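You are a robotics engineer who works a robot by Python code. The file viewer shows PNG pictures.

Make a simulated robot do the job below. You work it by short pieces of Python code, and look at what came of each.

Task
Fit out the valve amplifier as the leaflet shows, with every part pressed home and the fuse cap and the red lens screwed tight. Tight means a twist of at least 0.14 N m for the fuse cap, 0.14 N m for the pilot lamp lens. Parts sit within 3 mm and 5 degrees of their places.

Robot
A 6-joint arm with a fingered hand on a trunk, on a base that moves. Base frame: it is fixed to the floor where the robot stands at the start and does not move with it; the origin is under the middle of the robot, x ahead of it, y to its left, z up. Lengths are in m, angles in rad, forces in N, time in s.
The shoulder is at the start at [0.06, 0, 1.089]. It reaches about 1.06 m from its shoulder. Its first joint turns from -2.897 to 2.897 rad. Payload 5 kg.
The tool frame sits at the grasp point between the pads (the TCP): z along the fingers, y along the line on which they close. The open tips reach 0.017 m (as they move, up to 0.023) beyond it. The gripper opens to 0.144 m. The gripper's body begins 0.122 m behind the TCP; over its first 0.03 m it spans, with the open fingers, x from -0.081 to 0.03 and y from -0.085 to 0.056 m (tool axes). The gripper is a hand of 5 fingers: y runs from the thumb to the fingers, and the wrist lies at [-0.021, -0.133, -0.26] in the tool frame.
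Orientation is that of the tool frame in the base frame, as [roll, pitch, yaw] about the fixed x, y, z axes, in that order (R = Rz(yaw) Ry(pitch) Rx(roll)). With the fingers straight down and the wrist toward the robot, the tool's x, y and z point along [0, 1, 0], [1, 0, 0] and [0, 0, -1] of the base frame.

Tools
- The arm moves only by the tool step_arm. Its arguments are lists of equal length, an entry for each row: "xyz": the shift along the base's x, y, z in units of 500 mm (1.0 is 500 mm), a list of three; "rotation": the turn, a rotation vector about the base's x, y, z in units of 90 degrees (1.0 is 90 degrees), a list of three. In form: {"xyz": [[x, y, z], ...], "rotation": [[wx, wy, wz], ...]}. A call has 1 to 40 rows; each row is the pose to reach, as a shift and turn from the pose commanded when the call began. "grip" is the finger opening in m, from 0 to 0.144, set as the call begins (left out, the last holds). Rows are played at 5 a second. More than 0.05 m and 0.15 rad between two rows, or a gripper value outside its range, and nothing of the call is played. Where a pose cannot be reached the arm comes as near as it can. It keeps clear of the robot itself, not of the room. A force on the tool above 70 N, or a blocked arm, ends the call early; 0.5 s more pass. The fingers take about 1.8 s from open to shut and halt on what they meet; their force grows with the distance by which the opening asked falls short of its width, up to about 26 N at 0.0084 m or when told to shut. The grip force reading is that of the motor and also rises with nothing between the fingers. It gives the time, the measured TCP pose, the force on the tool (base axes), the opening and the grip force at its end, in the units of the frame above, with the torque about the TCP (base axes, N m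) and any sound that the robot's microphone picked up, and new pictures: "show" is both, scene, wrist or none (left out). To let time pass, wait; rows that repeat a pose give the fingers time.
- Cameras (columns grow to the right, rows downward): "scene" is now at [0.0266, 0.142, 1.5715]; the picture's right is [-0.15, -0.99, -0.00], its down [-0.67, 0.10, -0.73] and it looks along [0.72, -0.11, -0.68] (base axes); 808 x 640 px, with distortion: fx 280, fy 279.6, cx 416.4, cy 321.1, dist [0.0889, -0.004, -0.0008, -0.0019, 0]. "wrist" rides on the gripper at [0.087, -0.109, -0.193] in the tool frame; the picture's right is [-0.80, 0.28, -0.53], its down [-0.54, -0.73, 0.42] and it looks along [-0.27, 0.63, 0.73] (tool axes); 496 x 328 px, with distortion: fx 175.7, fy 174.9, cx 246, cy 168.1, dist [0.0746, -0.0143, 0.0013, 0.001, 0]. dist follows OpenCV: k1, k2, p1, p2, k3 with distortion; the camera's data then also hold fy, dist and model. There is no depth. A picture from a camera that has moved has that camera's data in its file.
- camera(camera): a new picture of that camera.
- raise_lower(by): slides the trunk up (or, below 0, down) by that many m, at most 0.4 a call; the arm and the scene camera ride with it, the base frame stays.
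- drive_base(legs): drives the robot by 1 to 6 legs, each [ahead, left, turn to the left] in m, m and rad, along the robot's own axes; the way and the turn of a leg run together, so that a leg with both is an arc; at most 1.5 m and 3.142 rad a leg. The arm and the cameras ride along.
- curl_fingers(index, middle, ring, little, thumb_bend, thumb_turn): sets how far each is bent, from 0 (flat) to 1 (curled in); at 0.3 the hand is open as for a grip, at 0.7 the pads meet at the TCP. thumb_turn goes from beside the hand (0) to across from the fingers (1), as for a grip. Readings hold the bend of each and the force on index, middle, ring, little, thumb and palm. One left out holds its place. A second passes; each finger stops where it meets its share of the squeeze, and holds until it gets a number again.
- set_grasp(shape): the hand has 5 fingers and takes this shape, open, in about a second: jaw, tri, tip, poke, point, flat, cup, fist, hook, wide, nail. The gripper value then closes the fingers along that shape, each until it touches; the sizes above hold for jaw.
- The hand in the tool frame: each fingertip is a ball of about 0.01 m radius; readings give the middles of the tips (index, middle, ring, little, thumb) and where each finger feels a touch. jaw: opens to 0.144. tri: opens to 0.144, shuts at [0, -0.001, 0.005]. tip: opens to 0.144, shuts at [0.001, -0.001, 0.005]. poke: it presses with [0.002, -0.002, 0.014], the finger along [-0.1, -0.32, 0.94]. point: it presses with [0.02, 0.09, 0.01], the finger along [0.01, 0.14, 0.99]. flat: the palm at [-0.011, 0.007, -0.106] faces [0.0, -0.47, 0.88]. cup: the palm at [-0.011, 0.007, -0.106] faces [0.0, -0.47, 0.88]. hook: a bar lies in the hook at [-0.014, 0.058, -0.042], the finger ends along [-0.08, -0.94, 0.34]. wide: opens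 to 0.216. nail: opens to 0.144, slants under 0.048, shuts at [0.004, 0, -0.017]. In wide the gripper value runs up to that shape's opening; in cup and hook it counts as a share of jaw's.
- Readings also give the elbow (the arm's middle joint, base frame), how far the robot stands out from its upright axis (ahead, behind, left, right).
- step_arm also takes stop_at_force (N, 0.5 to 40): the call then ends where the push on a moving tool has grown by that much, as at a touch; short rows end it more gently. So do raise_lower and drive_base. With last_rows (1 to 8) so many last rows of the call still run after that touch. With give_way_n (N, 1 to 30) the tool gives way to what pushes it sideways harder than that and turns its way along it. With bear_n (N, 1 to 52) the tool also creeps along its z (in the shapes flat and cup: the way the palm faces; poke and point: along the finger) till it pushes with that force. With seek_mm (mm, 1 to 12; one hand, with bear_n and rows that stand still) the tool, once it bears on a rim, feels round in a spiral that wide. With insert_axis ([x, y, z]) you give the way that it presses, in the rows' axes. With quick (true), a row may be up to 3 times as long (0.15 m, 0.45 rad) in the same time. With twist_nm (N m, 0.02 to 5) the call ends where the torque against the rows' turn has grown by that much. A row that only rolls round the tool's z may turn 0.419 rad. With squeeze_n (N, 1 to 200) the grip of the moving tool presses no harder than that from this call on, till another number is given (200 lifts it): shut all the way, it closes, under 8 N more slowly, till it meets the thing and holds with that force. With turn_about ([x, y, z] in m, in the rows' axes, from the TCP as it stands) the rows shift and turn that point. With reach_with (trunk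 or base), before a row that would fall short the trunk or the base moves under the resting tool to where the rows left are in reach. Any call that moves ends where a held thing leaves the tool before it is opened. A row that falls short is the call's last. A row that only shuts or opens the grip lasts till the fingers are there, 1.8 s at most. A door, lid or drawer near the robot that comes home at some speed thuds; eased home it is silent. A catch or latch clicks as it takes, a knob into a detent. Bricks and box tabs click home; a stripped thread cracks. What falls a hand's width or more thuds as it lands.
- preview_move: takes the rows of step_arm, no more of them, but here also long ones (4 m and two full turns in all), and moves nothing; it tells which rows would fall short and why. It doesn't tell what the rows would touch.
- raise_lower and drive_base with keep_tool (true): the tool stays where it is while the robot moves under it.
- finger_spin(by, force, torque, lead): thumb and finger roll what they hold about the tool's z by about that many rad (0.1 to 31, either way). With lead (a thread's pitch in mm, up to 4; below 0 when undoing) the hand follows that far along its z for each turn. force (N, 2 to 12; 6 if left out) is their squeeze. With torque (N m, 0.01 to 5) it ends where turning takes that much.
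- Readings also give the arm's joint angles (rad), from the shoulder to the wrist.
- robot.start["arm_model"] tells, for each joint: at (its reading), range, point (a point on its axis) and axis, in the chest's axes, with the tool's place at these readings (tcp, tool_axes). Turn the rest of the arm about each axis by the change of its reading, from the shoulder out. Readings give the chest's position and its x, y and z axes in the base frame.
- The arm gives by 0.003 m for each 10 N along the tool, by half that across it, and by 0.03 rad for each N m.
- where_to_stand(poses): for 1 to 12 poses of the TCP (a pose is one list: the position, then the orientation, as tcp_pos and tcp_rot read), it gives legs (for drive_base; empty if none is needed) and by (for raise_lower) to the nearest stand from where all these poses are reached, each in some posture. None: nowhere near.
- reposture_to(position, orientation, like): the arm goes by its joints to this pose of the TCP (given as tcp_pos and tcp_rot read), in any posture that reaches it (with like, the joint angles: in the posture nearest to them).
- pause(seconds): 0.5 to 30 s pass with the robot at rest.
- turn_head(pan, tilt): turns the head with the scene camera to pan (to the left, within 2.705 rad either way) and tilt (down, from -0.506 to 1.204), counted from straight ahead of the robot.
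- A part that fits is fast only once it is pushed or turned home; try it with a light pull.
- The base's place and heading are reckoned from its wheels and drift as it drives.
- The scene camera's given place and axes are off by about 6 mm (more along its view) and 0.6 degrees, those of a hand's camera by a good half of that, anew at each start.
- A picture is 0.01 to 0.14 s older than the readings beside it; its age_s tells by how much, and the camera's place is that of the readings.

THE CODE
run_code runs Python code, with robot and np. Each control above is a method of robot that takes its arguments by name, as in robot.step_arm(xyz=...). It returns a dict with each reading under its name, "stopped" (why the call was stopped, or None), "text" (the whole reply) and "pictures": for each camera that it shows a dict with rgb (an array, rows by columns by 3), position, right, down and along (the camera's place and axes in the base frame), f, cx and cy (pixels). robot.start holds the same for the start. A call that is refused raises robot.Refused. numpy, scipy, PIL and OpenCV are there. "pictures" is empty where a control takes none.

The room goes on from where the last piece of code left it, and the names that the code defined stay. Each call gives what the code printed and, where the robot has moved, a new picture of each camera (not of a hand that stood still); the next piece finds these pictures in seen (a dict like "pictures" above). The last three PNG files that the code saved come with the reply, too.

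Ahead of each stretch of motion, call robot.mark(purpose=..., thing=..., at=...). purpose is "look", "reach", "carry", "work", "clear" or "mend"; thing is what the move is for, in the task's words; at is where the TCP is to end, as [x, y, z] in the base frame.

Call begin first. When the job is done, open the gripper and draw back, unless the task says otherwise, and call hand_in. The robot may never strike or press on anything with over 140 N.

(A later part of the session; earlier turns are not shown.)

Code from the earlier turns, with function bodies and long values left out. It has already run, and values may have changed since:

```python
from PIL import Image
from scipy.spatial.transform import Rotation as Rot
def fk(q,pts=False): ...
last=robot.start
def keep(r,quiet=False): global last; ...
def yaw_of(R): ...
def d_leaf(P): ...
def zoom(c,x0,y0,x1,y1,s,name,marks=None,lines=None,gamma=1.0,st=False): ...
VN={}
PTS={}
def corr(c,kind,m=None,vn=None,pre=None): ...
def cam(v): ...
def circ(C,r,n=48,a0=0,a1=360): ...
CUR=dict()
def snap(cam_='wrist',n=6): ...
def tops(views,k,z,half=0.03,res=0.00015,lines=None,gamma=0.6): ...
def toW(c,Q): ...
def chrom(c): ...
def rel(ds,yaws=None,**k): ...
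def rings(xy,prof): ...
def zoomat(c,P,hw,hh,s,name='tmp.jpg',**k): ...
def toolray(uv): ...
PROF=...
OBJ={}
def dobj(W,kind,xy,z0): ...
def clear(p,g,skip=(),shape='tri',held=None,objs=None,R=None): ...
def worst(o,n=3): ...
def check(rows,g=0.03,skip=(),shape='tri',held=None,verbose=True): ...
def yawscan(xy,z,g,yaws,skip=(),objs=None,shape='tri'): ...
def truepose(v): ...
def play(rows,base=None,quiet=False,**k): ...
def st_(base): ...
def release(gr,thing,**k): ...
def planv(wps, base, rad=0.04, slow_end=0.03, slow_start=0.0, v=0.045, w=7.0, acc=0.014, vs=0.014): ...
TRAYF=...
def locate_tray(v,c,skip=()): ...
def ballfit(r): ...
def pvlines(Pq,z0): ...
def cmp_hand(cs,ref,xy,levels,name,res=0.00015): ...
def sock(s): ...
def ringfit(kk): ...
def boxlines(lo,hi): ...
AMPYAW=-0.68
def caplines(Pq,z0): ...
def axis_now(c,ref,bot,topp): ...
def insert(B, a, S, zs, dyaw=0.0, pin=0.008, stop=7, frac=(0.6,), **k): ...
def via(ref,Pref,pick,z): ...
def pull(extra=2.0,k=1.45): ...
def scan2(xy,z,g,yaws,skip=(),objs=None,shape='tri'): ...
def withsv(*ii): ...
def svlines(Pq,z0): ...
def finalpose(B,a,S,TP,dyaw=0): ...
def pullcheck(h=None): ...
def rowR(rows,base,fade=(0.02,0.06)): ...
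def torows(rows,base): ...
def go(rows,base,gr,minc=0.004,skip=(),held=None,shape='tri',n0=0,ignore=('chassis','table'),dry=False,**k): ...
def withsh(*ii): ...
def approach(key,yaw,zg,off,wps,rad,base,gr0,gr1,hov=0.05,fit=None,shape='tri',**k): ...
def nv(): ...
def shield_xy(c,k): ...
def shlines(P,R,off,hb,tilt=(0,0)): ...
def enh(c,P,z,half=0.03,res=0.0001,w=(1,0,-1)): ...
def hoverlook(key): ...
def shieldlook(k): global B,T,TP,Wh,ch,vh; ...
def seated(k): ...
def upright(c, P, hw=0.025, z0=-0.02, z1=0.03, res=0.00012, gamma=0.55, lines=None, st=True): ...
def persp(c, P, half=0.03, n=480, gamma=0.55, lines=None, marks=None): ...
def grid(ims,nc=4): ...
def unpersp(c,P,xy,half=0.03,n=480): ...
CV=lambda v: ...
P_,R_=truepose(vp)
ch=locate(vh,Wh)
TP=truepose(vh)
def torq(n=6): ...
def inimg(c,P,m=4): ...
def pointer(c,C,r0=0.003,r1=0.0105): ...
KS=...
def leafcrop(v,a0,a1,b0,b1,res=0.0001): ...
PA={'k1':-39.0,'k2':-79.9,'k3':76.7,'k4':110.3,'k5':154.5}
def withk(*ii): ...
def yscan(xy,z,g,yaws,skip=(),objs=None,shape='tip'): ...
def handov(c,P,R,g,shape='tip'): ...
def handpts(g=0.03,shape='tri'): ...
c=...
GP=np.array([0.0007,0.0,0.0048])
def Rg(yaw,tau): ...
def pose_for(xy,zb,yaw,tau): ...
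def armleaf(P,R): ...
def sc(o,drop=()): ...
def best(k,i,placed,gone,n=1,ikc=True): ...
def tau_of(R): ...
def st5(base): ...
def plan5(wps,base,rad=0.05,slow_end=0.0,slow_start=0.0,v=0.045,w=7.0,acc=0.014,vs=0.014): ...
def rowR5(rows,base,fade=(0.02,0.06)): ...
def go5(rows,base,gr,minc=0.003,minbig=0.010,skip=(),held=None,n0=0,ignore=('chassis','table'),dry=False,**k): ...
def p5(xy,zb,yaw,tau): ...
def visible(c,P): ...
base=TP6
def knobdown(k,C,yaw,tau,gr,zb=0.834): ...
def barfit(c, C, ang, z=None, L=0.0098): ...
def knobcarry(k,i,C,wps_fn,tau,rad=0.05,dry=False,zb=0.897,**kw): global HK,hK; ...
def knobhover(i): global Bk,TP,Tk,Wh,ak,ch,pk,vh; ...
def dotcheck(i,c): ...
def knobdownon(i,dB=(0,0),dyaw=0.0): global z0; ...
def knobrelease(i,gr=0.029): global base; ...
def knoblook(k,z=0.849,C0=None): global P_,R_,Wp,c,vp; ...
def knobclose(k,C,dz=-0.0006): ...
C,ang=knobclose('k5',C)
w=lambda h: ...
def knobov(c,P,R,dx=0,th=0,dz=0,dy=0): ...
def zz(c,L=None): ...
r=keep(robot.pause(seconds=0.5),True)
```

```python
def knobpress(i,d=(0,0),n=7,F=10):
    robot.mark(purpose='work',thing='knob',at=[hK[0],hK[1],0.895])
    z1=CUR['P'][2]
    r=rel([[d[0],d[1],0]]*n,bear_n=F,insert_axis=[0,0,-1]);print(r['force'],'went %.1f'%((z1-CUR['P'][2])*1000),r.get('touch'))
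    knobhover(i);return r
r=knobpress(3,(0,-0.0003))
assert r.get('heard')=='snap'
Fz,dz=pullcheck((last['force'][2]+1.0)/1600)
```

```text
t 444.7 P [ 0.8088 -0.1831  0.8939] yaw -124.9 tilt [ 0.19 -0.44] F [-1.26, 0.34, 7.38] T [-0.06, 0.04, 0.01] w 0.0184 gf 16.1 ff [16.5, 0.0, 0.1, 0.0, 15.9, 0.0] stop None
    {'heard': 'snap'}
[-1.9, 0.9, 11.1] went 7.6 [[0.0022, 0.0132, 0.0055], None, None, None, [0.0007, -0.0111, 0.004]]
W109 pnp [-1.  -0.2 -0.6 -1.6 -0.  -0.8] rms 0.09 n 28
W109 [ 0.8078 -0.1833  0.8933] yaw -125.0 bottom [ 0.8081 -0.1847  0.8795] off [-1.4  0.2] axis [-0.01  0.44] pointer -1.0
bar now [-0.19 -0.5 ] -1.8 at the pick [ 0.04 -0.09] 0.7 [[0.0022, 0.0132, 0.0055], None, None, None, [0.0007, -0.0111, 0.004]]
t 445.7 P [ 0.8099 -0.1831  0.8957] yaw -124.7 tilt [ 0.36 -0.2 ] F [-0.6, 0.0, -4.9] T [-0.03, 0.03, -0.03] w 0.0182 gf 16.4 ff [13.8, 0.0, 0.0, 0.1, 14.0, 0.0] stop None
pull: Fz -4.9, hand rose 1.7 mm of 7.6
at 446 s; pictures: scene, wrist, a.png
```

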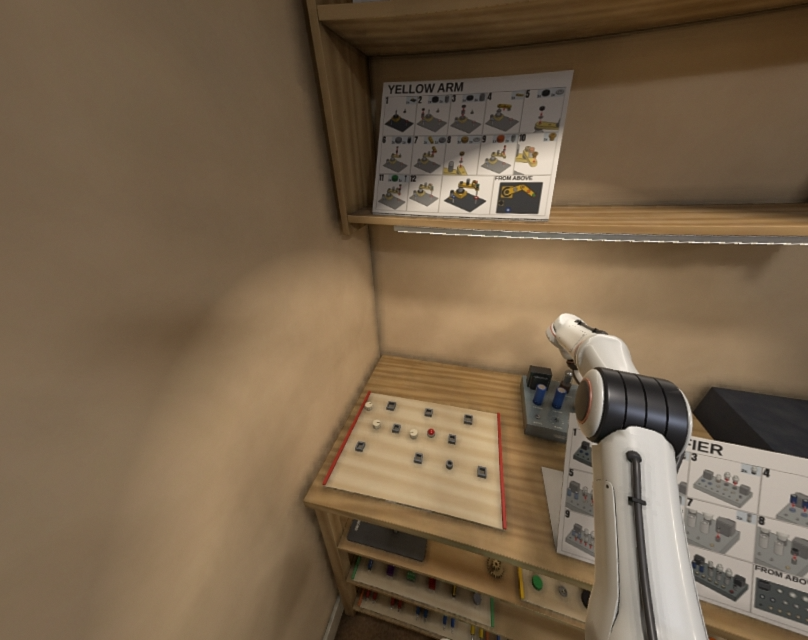

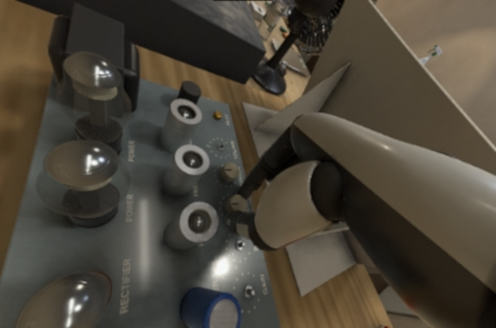

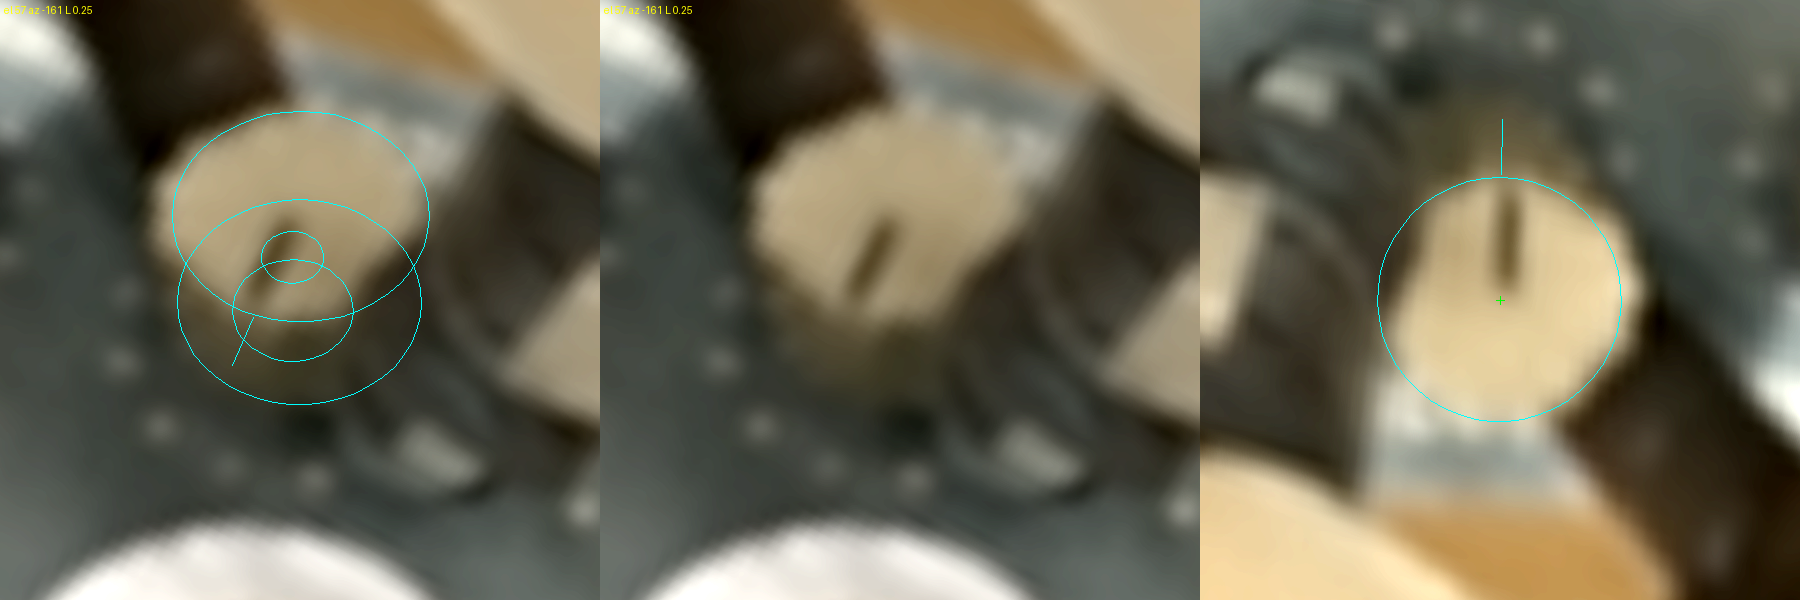

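```python
knobrelease(3)
ims=[]
Lw=[np.array([[1.033,0.56,z] for z in np.linspace(0.83,1.2,30)]),np.array([[x,0.56,0.83] for x in np.linspace(0.45,1.033,60)]),np.array([[1.033,y,0.83] for y in np.linspace(0.2,0.56,40)])]
for v in ('W60','W104','W19','W66'):
    c_=cam(v);L_=[np.array([p for p in L if inimg(c_,p,-20)]) for L in Lw];L_=[L for L in L_ if len(L)>1]
    zoom(c_,0,0,320,300,3,'tmp.jpg',lines=L_,gamma=0.7,st=True);ims.append(np.array(Image.open('tmp.jpg')))
Image.fromarray(grid(ims,2)).save('b.png')
S=snap('scene',8);cS=corr(S,'s',None,VN['S4'])
zoom(cS,270,230,470,520,4,'c.png',lines=Lw,gamma=0.8,st=True)
```

```text
t 448.0 P [ 0.8101 -0.1833  0.8954] yaw -124.7 tilt [ 0.48 -0.17] F [-0.51, -0.19, -0.49] T [0.0, 0.04, 0.01] w 0.0269 gf 0.0 ff [0.0, 0.0, 0.0, 0.0, 0.0, 0.0] stop None
W110 pnp [-2.5 -0.  -0.7 -1.   0.5 -3.6] rms 0.11 n 29
[ 0.8075 -0.1834  0.8947] -124.88750219924522
bar [-0.5  -0.14] -2.0 top z if centred 0.8963 side -0.03
at 448 s; pictures: scene, wrist, a.png, b.png, c.png
```

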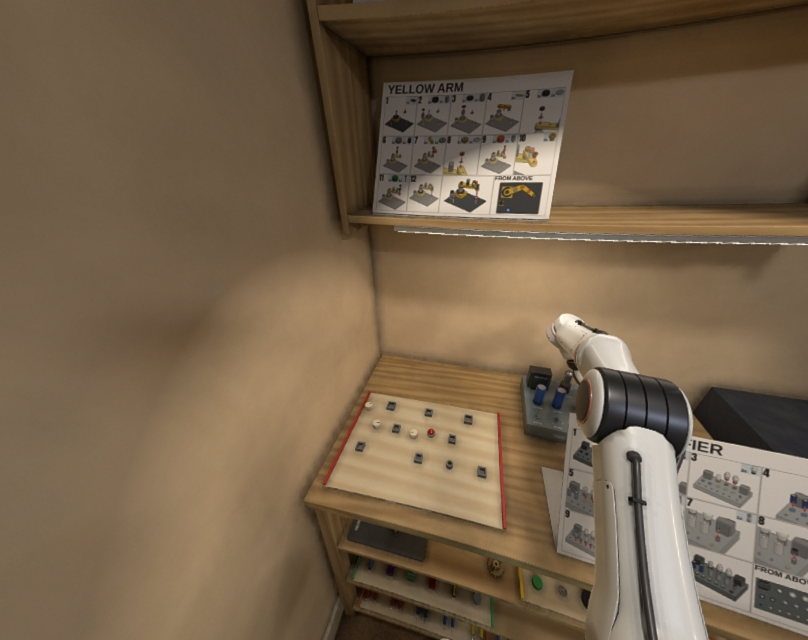

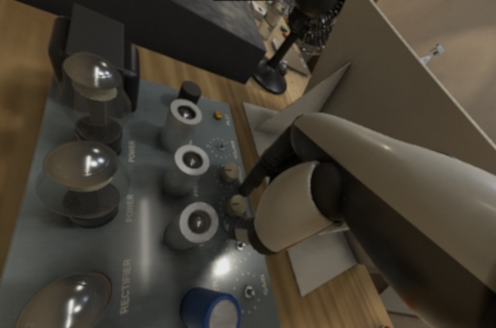

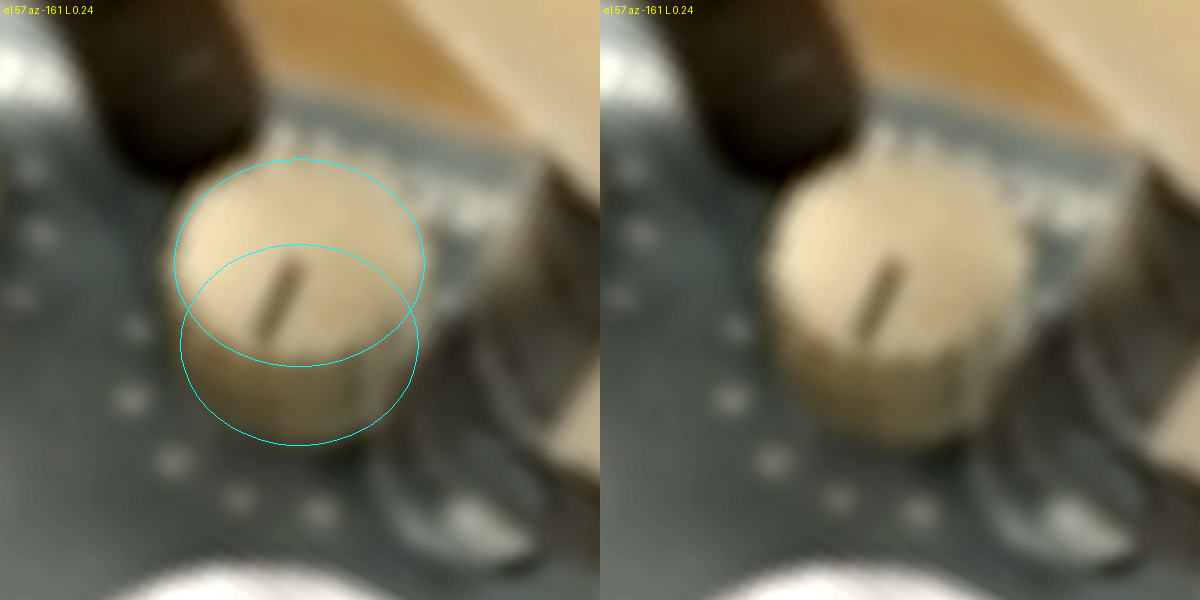

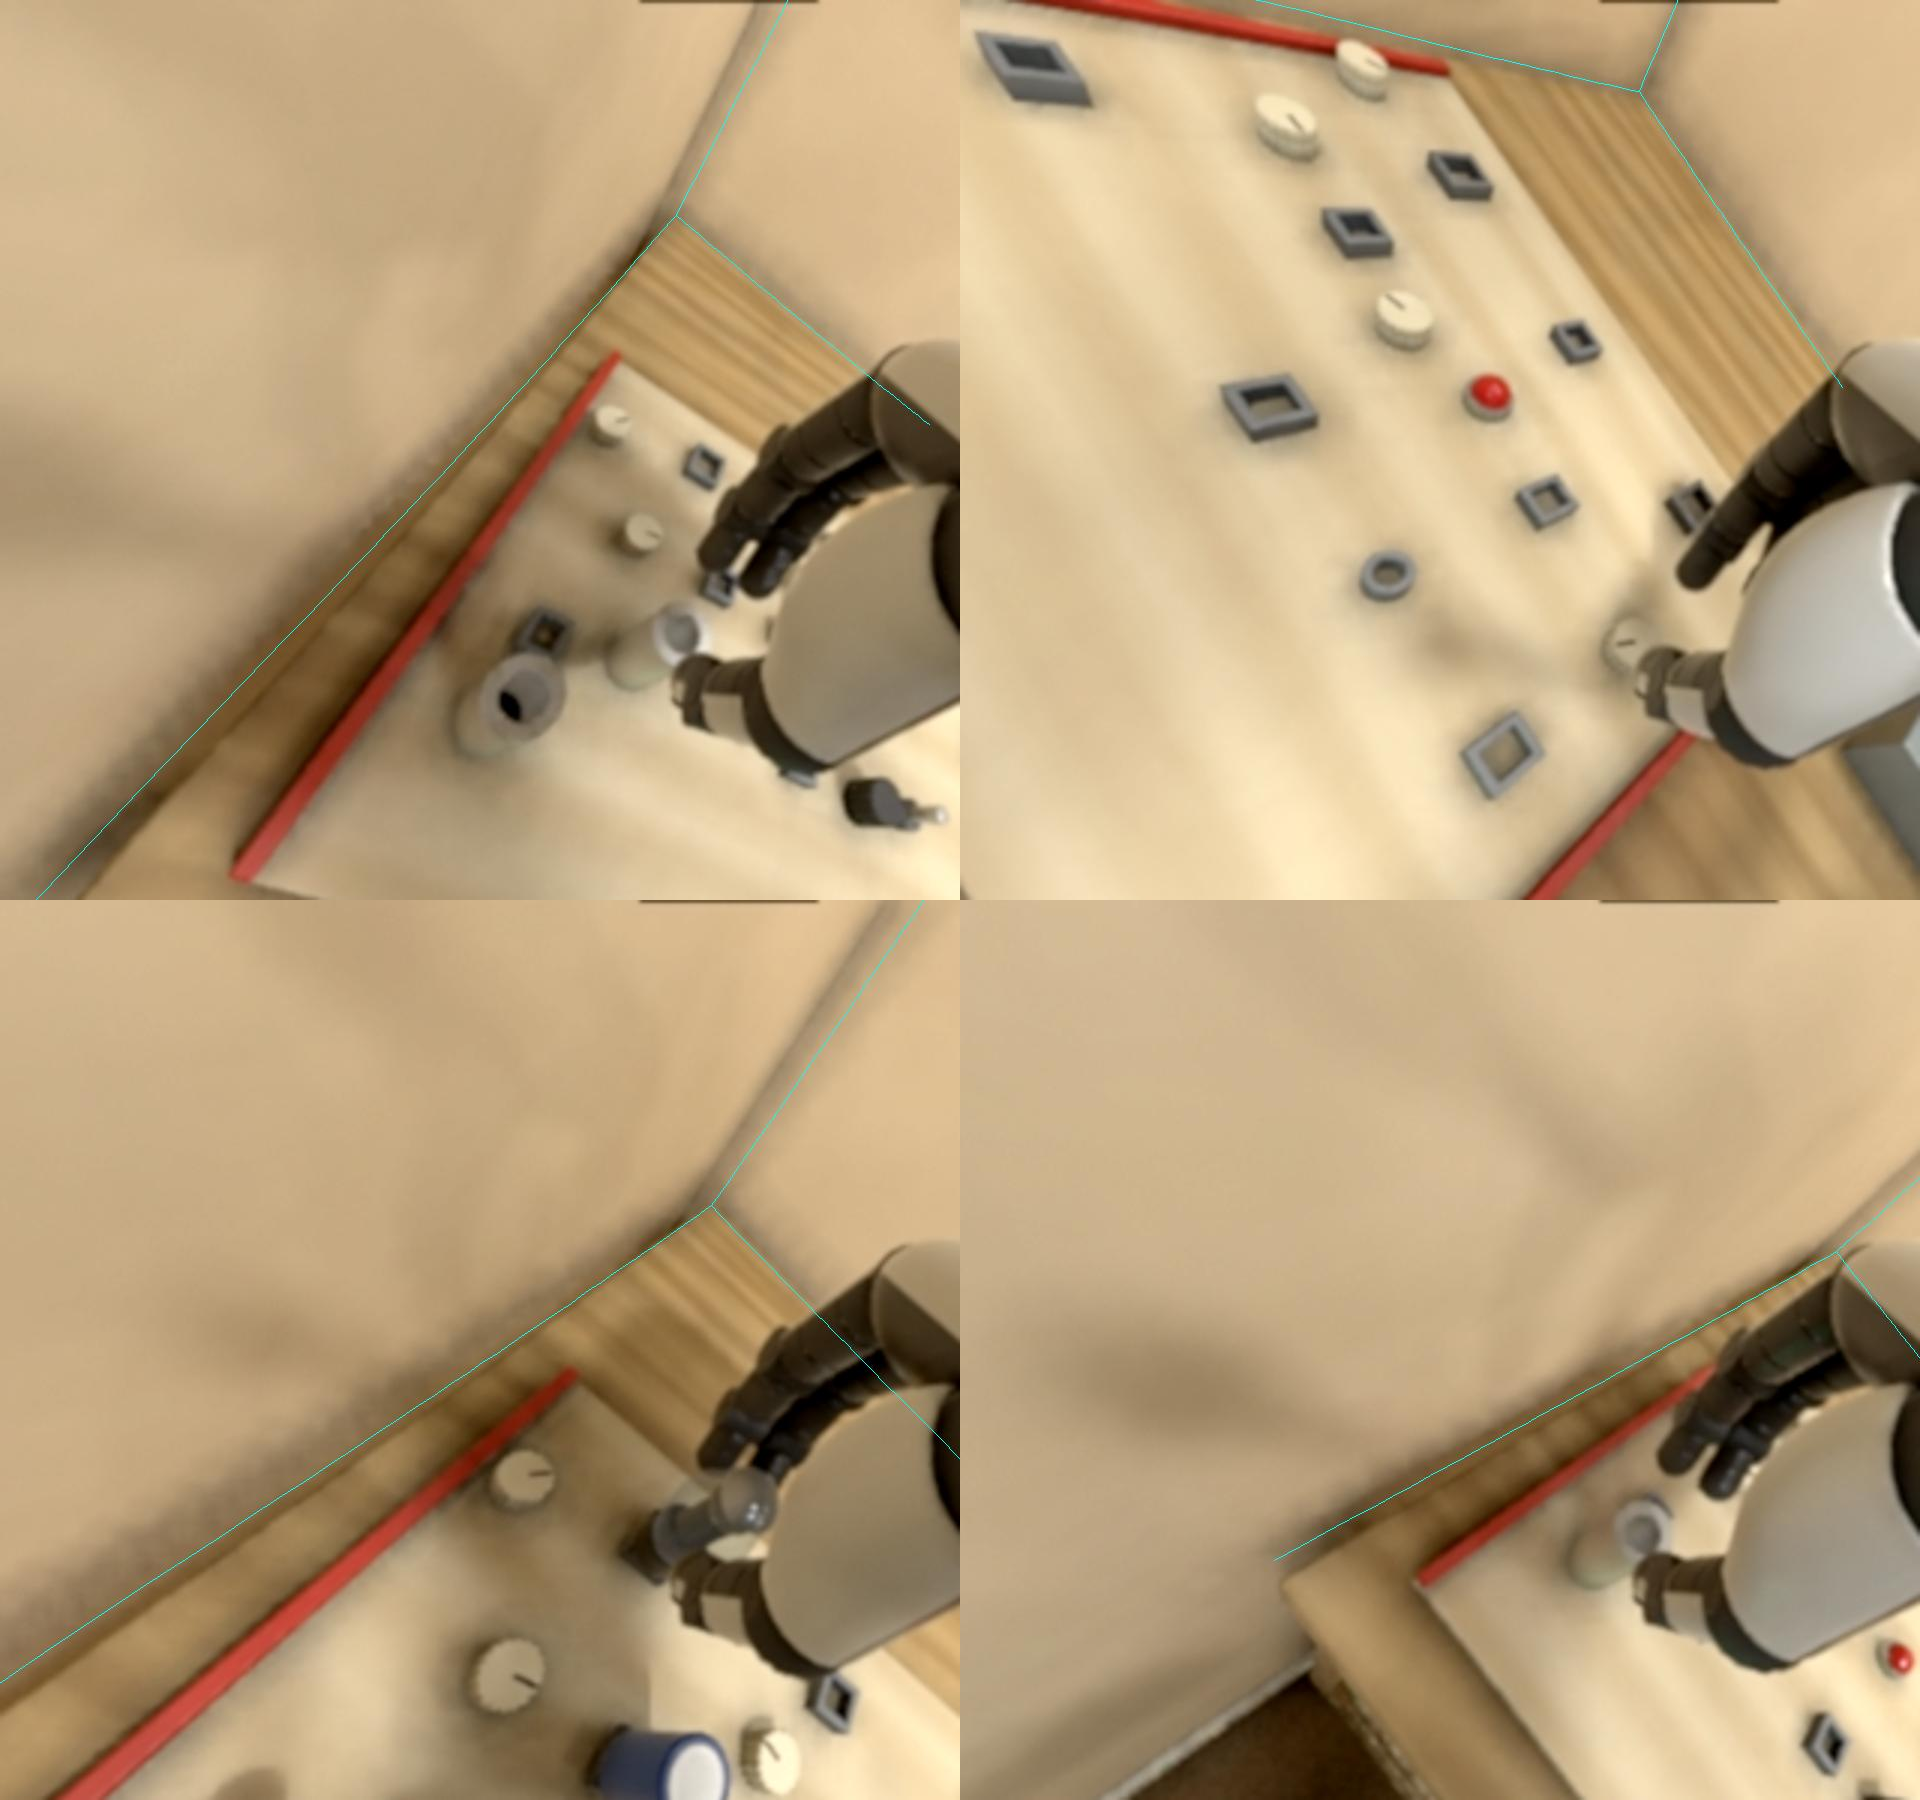

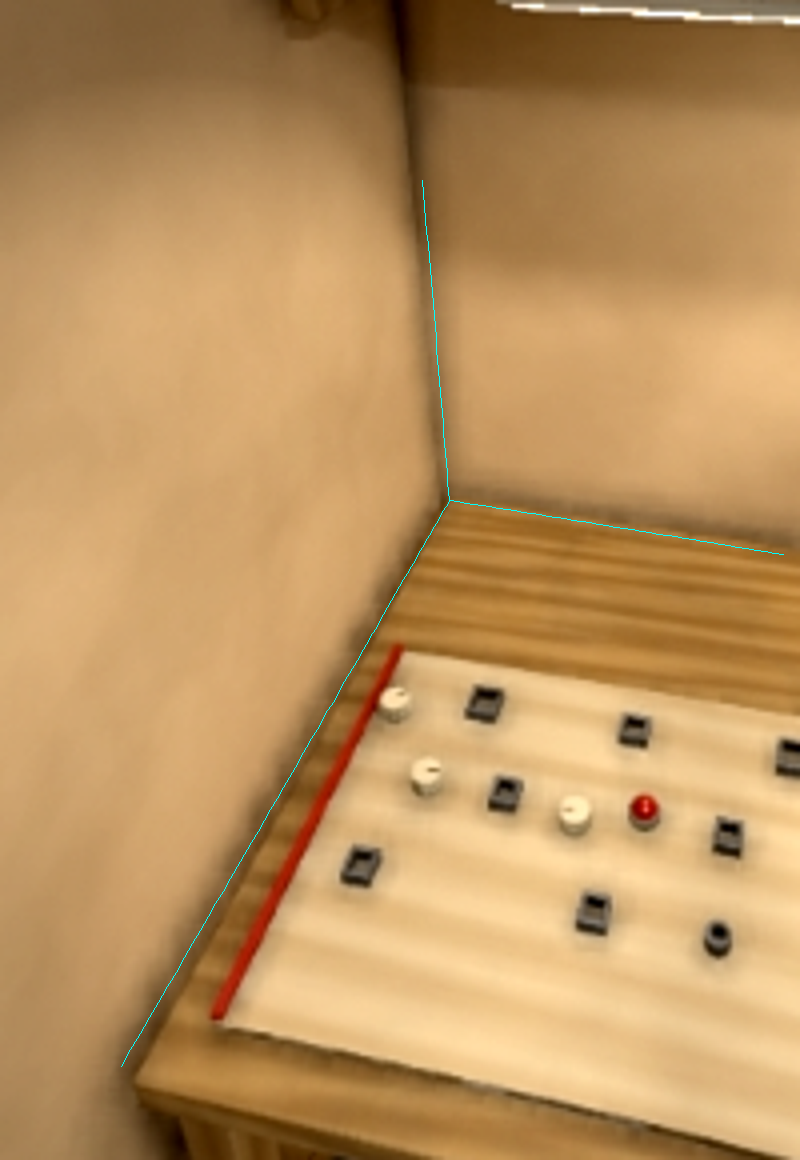

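```python
for nm,xy,hs in (('st_pv1',(0.767,0.4274),0.026),('st_cap1',(0.6868,0.3832),0.02),('st_sv1',(0.6039,0.4676),0.018),('st_rect',(0.7706,0.2987),0.02),('st_cap2',(0.6921,0.208),0.02),('st_sv2',(0.6092,0.2928),0.018)):
    PROF[nm]=[(0,hs),(0.011,hs)];OBJ[nm]=(nm,np.array(xy),0.834)
T1,Y1=16,3.0
P,R=pose_for(PTS['k1'],0.834,Y1,T1);print(worst(clear(np.r_[P,0],0.033,('k1','table'),'tip',R=R),3))
yp=Y1+AMPYAW-PA['k1'];P,R=pose_for(KS[5],0.8805,yp,T1);lb,qb,eb=armleaf(P,R);print(yp,worst(clear(np.r_[P,0],0.028,('K5','chassis','table'),'tip',R=R),5),lb,eb,qb)
chest=np.array(last['chest position']);PP=fk(qb,True)[2]+chest;print('forearm axis to leaflet',d_leaf(np.array([PP[5]+(PP[4]-PP[5])*t for t in np.linspace(0,1,20)])).min(),PP[3:])
P0=base[0];y0=yaw_of(base[1])
g=p5(PTS['k1'],0.834,Y1,T1);hh=g+[0,0,0.04,0,0]
rows=plan5([[P0[0],P0[1],1.0,y0,0],[0.805,0.0,1.01,-85,3],[0.775,0.30,0.99,-22,12],[g[0],g[1]-0.012,0.95,Y1,T1],hh],base,slow_start=0.012)
Q=go5(rows,base,0.029,dry=True,skip=('K3',));print(np.round(np.c_[rows,Q[1:,4:]],2)[-10:])
```

```text
[('rim', 7), ('lwall', 11), ('k2', 27)]
41.62 [('S3', 5), ('S2', 12), ('K4', 15), ('fh', 16), ('lh', 27)] 0.01147635872743459 2.1344262582985677e-10 [ 0.6335  1.141   0.      0.6744  0.1413  1.7737 -1.9395]
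forearm axis to leaflet 0.083743376116695 [[ 0.4427 -0.1989  1.2003]
 [ 0.553  -0.2798  1.2066]
 [ 0.7712 -0.4401  1.1391]
 [ 0.7924 -0.4006  1.0854]]
rows 26 ikerr 0.0000 [('K4', 9, 0), ('lwall', 11, 25), ('K2', 16, 0), ('S1', 19, 0), ('k1', 27, 25)] big [('lwall', 11)] min|q6| 0.39 dq [0.05 0.08 0.   0.1  0.07 0.1  0.08] qend [-0.73  0.66  0.    1.55 -0.77  0.39  1.24]
[[  0.78   0.24   0.99 -34.95  10.15  -1.     0.89   1.43]
 [  0.78   0.27   0.99 -28.28  11.11  -0.96   0.81   1.39]
 [  0.77   0.31   0.99 -21.62  12.09  -0.92   0.72   1.34]
 [  0.77   0.35   0.98 -15.36  13.06  -0.87   0.65   1.29]
 [  0.76   0.39   0.97  -9.76  13.96  -0.82   0.59   1.25]
 [  0.76   0.43   0.96  -4.17  14.85  -0.75   0.54   1.17]
 [  0.75   0.47   0.94   0.8   15.65  -0.69   0.48   1.11]
 [  0.75   0.49   0.92   2.78  15.97  -0.7    0.43   1.14]
 [  0.75   0.5    0.9    3.    16.    -0.74   0.4    1.21]
 [  0.75   0.5    0.89   3.    16.    -0.77   0.39   1.24]]
at 448 s; pictures: none, as the robot has not moved
```

```python
robot.mark(purpose='reach',thing='knob',at=g[:3].tolist())
r=go5(rows,base,0.029,skip=('K3',),grip=0.033) if False else go5(rows,base,0.029,skip=('K3',))
C,ang=knoblook('k1')
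```

```text
rows 26 ikerr 0.0000 [('K4', 9, 0), ('lwall', 11, 25), ('K2', 16, 0), ('S1', 19, 0), ('k1', 27, 25)] big [('lwall', 11)] min|q6| 0.39 dq [0.05 0.08 0.   0.1  0.07 0.1  0.08] qend [-0.73  0.66  0.    1.55 -0.77  0.39  1.24]
t 453.7 P [0.7477 0.5027 0.8904] yaw 3.4 tilt [-1.2  15.62] F [0.2, 0.6, -0.1] T [-0.02, -0.04, -0.02] w 0.0267 gf 0.0 ff [0.0, 0.0, 0.1, 0.1, 0.0, 0.0] stop None
   aim [ 0.7477  0.4993  0.8884  3.     16.    ] err [0.  3.3 2. ]
W111 pnp [-1.3  0.2 -0.3  0.1  0.1 -0.3] rms 0.02 n 1 ['k2']
W111 [0.7464 0.5029 0.8902] yaw 3.4 tau 15.9 knob [-1.3  4.6 -0. ] pointer -37.9 (e 9.17) map -39.3 off pinch [-0.0104  0.0004  0.0404]
at 454 s; pictures: scene, wrist, a.png
```

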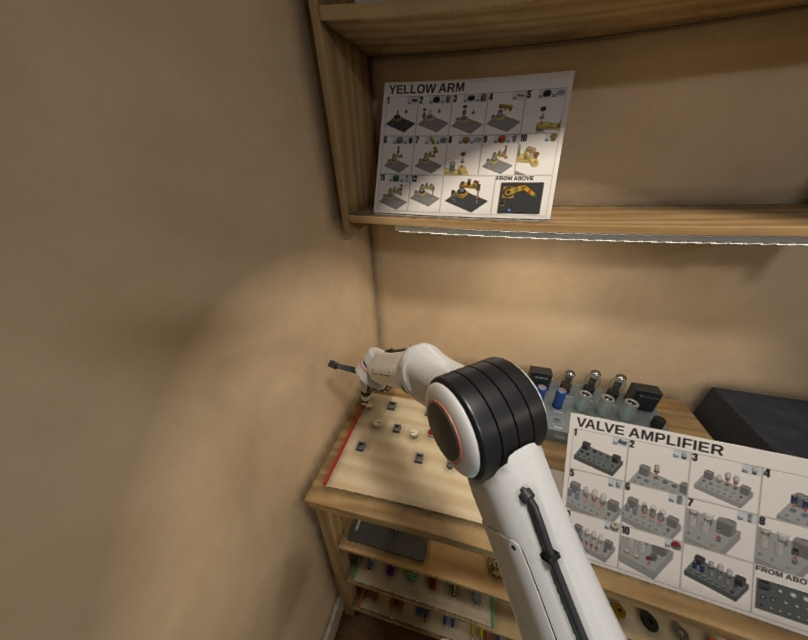

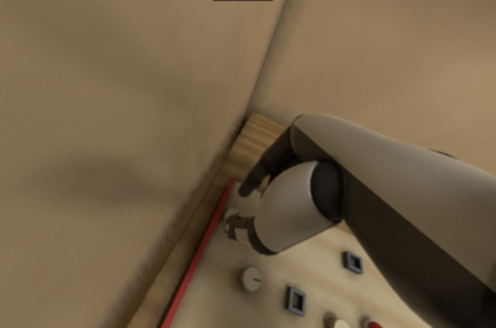

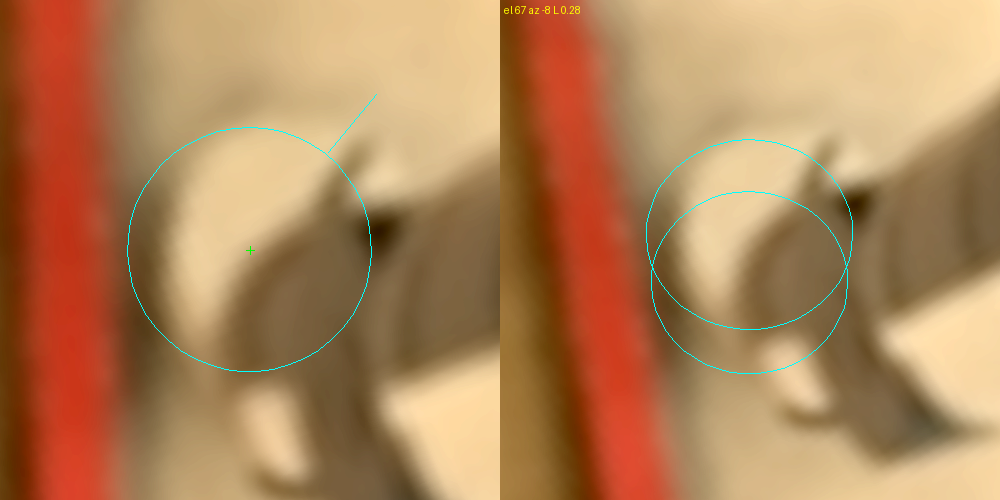

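```python
print(list(TRAYF.keys()), PTS['k1'])
C=np.r_[PTS['k1'][:2],0.849];u0=np.array([np.cos(np.radians(PA['k1'])),np.sin(np.radians(PA['k1'])),0])
Image.fromarray(np.hstack([tops([c],C,0.849,half=0.025,res=0.0001,lines=[circ(C,0.0122),[C+0.0125*u0,C+0.02*u0]],gamma=0.8),persp(c,C-[0,0,0.005],half=0.03,n=500,gamma=0.7,lines=[circ(C,0.0122),circ(np.r_[C[:2],0.834],0.0122)])])).save('a.png')
```

```text
['k1', 'k2', 'k4'] [0.7476 0.5013 0.849 ]
at 454 s; pictures: a.png
```

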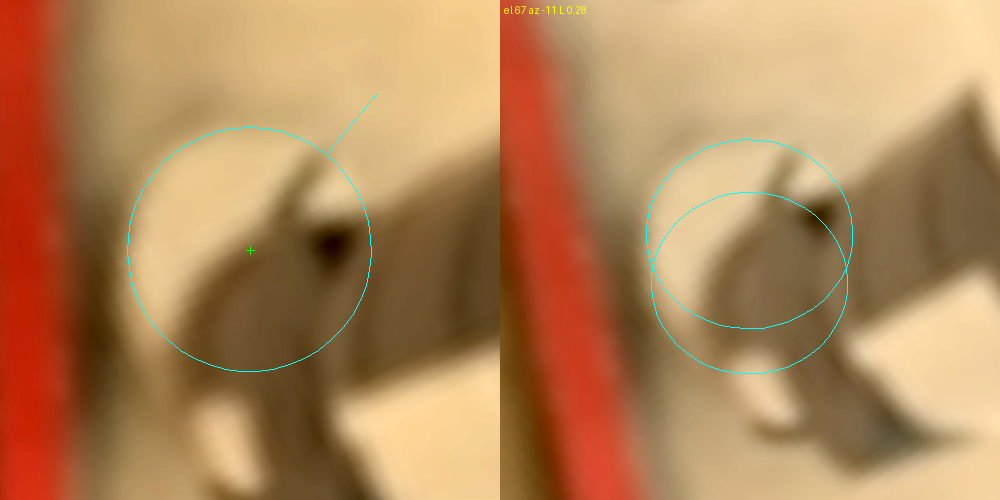

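```python
C=np.r_[PTS['k1'][:2]+[0,0.0004],0.849]
def knobdown(k,C,yaw,tau,gr,zb=0.834,**kw):
    g=p5(C,zb,yaw,tau);s0=st5((P_,R_));s=np.array([0.14,0.3,0.46,0.62,0.76,0.88,0.96,1.0])[:,None];rows=s0+(g-s0)*s
    if not kw.get('dry'): robot.mark(purpose='reach',thing='knob',at=g[:3].tolist())
    return go5(rows,(P_,R_),gr,skip=(k,),grip=gr,stop_at_force=3,minc=0.002,**kw)
knobdown('k1',C,3,16,0.033,zb=0.8335,dry=True)
r=knobdown('k1',C,3,16,0.033,zb=0.8335,minbig=0.005)
C,ang=knoblook('k1')
```

```text
rows 8 ikerr 0.0000 [('rim', 7, 7), ('lwall', 8, 0), ('k2', 27, 7), ('st_pv1', 36, 7), ('st_cap1', 67, 7)] big [('lwall', 8)] min|q6| 0.32 dq [0.   0.02 0.   0.   0.03 0.01 0.03] qend [-0.72  0.72  0.    1.56 -0.91  0.32  1.42]
rows 8 ikerr 0.0000 [('rim', 7, 7), ('lwall', 8, 0), ('k2', 27, 7), ('st_pv1', 36, 7), ('st_cap1', 67, 7)] big [('lwall', 8)] min|q6| 0.32 dq [0.   0.02 0.   0.   0.03 0.01 0.03] qend [-0.72  0.72  0.    1.56 -0.91  0.32  1.42]
t 456.5 P [0.7496 0.4983 0.8497] yaw 3.2 tilt [-0.63 15.66] F [0.4, 0.0, 0.0] T [0.02, -0.05, -0.01] w 0.0291 gf 0.1 ff [0.1, 0.0, 0.1, 0.1, 0.0, 0.1] stop None
   aim [ 0.7477  0.4997  0.8479  3.     16.    ] err [ 1.9 -1.5  1.7]
W112 [0.7496 0.4983 0.8497] yaw 3.2 tau 15.9 knob [ 1.9 -1.6 -0. ] pointer -40.2 (e 1.35) map -39.3 off pinch [-0.0008 -0.0001  0.0011]
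at 457 s; pictures: scene, wrist, a.png
```

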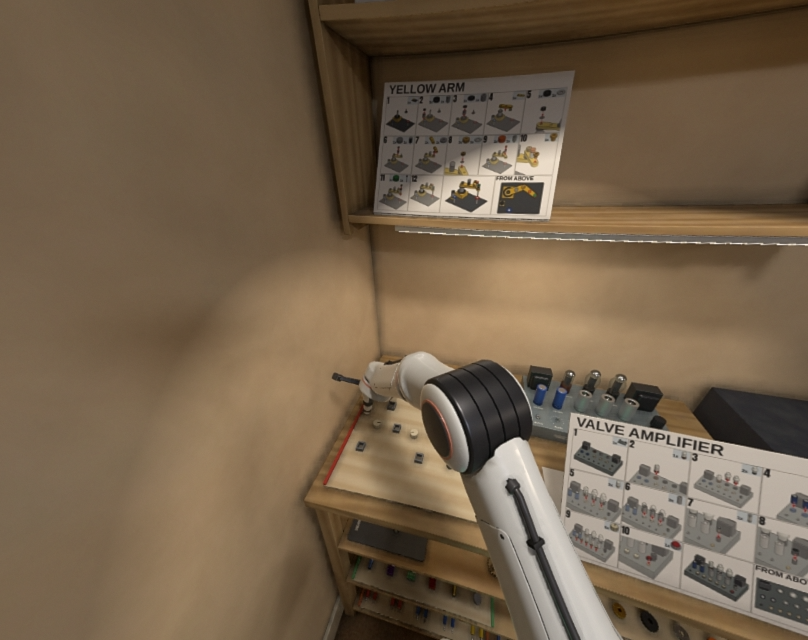

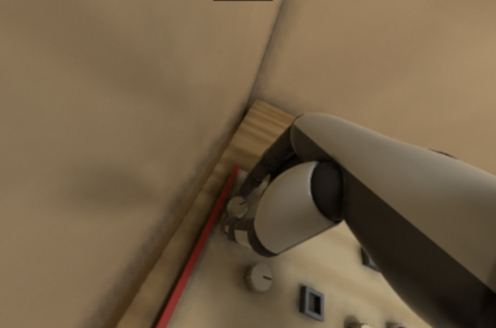

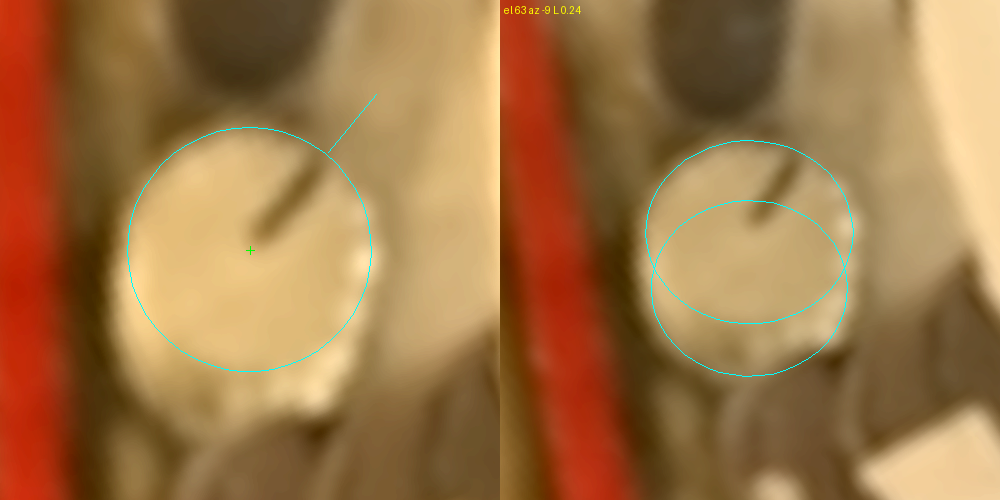

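```python
C,ang=knobclose('k1',C,dz=-0.0008)
w=lambda h:[[P_[0],P_[1],0.90,3,16],[0.765,0.40,0.985,8,16],[0.80,0.05,1.03,28,16],[h[0],h[1]+0.01,1.02,h[3],16],[h[0],h[1],0.95,h[3],16]]
print(OBJ.keys())
```

```text
t 458.0 P [0.7478 0.4972 0.8481] yaw 3.2 tilt [-0.79 15.68] F [-0.03, -0.29, 0.34] T [0.01, 0.03, 0.04] w 0.0194 gf 7.5 ff [7.8, 0.0, 0.0, 0.1, 7.9, 0.0] stop None
[[0.0011, 0.0195, 0.006], [-0.0114, -0.0051, -0.0768], [-0.0348, -0.0089, -0.0884], [-0.052, -0.0098, -0.0957], [0.0003, -0.0223, 0.0032]] [[0.0016, 0.011, 0.0058], None, None, None, [0.002, -0.0138, 0.0038]]
W113 [0.7478 0.4972 0.8481] yaw 3.2 tau 15.9 knob [-0.6 -2.  -0. ] pointer -38.3 (e 1.04) map -39.3 off pinch [ 0.0003 -0.0006 -0.0003]
dict_keys(['k1', 'k2', 'k4', 'lens', 'rect', 'pv2', 'pv1', 'cap1', 'cap2', 'S3', 'S2', 'S1', 'fh', 'stand', 'K1', 'K2', 'K3', 'K4', 'K5', 'lh', 'st_pv1', 'st_cap1', 'st_sv1', 'st_rect', 'st_cap2', 'st_sv2'])
at 458 s; pictures: scene, wrist, a.png
```

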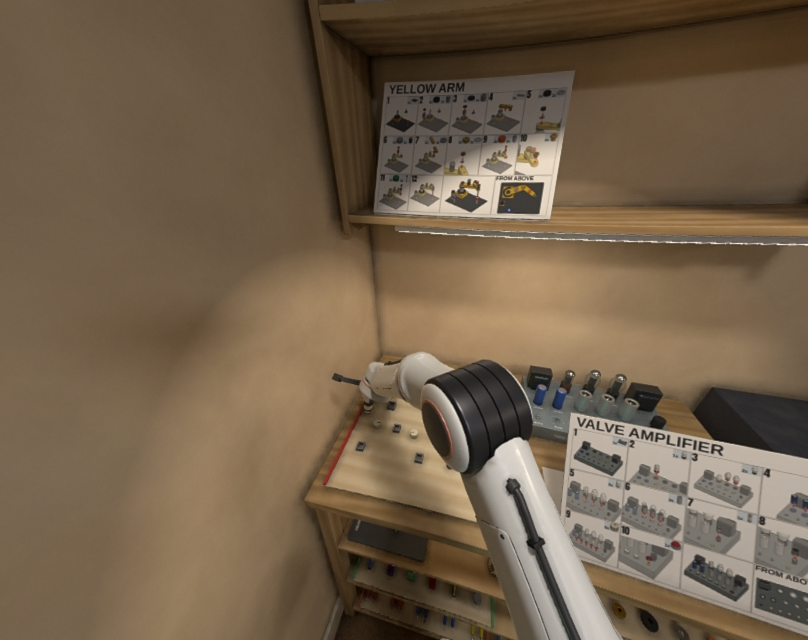

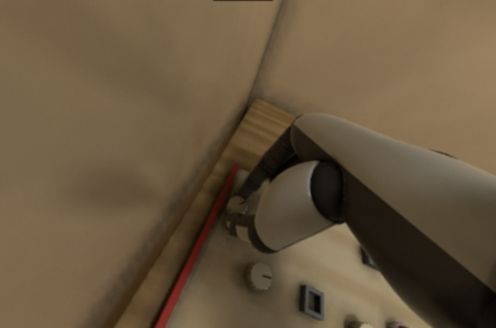

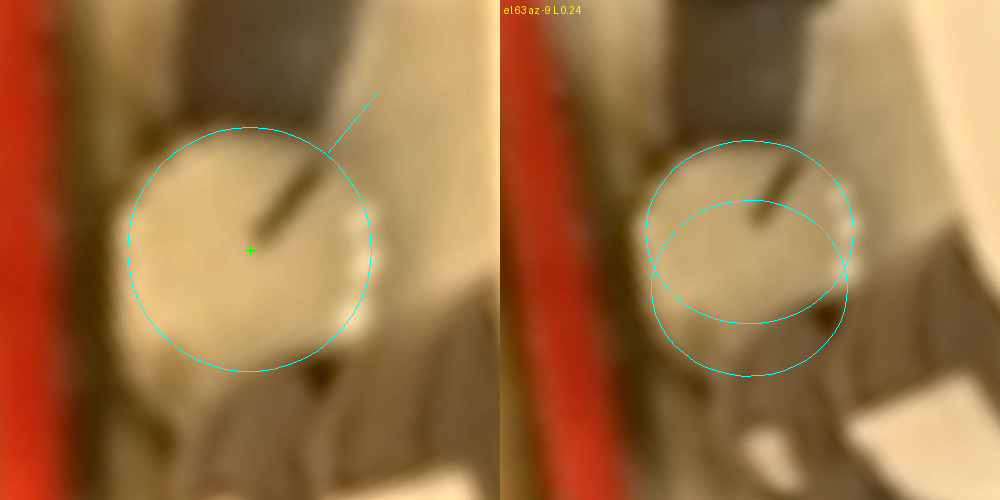

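```python
w=lambda h:[[P_[0],P_[1],0.90,3.2,16],[0.765,0.40,0.975,8,16],[0.80,0.05,1.02,26,16],[h[0],h[1]+0.01,1.01,h[3],16],[h[0],h[1],0.95,h[3],16]]
Q=knobcarry('k1',5,C,w,16,dry=True)
print(np.round(Q[::3],2))
```

```text
hover [ 0.8102 -0.2823  0.9111 41.8594 16.    ]
rows 24 ikerr 0.0000 [('rim', 10, 0), ('S3', 12, 23), ('K5', 12, 23), ('lwall', 13, 0), ('S2', 16, 23)] big [('leaf', 45), ('lwall', 13), ('leaf_arm', 22)] min|q6| 0.32 dq [0.09 0.16 0.   0.26 0.23 0.18 0.33] qend [ 0.63  1.15  0.    0.63  0.12  1.82 -1.94]
[[-0.72  0.71  0.    1.57 -0.91  0.32  1.42]
 [-0.69  0.59  0.    1.59 -0.65  0.37  1.08]
 [-0.47  0.39  0.    1.72 -0.    0.39  0.22]
 [-0.2   0.32  0.    1.79  0.5   0.56 -0.63]
 [ 0.08  0.35  0.    1.69  0.54  0.88 -1.11]
 [ 0.32  0.49  0.    1.48  0.44  1.21 -1.44]
 [ 0.51  0.73  0.    1.11  0.26  1.57 -1.71]
 [ 0.63  1.11  0.    0.56  0.06  1.94 -1.92]
 [ 0.63  1.15  0.    0.63  0.12  1.82 -1.94]]
at 458 s; pictures: none, as the robot has not moved
```

```python
r=knobcarry('k1',5,C,w,16,squeeze_n=16,minbig=0.005)
knobhover(5)
```

```text
hover [ 0.8102 -0.2823  0.9111 41.8594 16.    ]
rows 24 ikerr 0.0000 [('rim', 10, 0), ('S3', 12, 23), ('K5', 12, 23), ('lwall', 13, 0), ('S2', 16, 23)] big [('leaf', 45), ('lwall', 13), ('leaf_arm', 22)] min|q6| 0.32 dq [0.09 0.16 0.   0.26 0.23 0.18 0.33] qend [ 0.63  1.15  0.    0.63  0.12  1.82 -1.94]
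t 463.2 P [ 0.8121 -0.2838  0.9123] yaw 41.6 tilt [-10.61  12.11] F [-0.9, 0.7, 2.2] T [0.03, -0.12, 0.04] w 0.018 gf 16.2 ff [15.2, 3.9, 0.1, 0.0, 15.1, 0.0] stop None
   aim [ 0.8102 -0.2823  0.9111 41.8594 16.    ] err [ 1.9 -1.5  1.2]
W114 pnp [-1.3  0.2 -1.  -0.2 -0.6 -2.4] rms 0.13 n 31
W114 [ 0.8108 -0.2836  0.9113] yaw 41.5 bottom [ 0.8088 -0.2823  0.8973] off [ 0.5 -1.2] axis [ 0.23 -0.32] pointer -1.0
bar now [ 0.06 -0.04] -0.7 at the pick [ 0.21 -0.1 ] 0.8 [[0.0007, 0.0107, 0.0058], [-0.0134, 0.0388, -0.0406], None, None, [0.0007, -0.0126, 0.0047]]
at 463 s; pictures: scene, wrist, a.png
```

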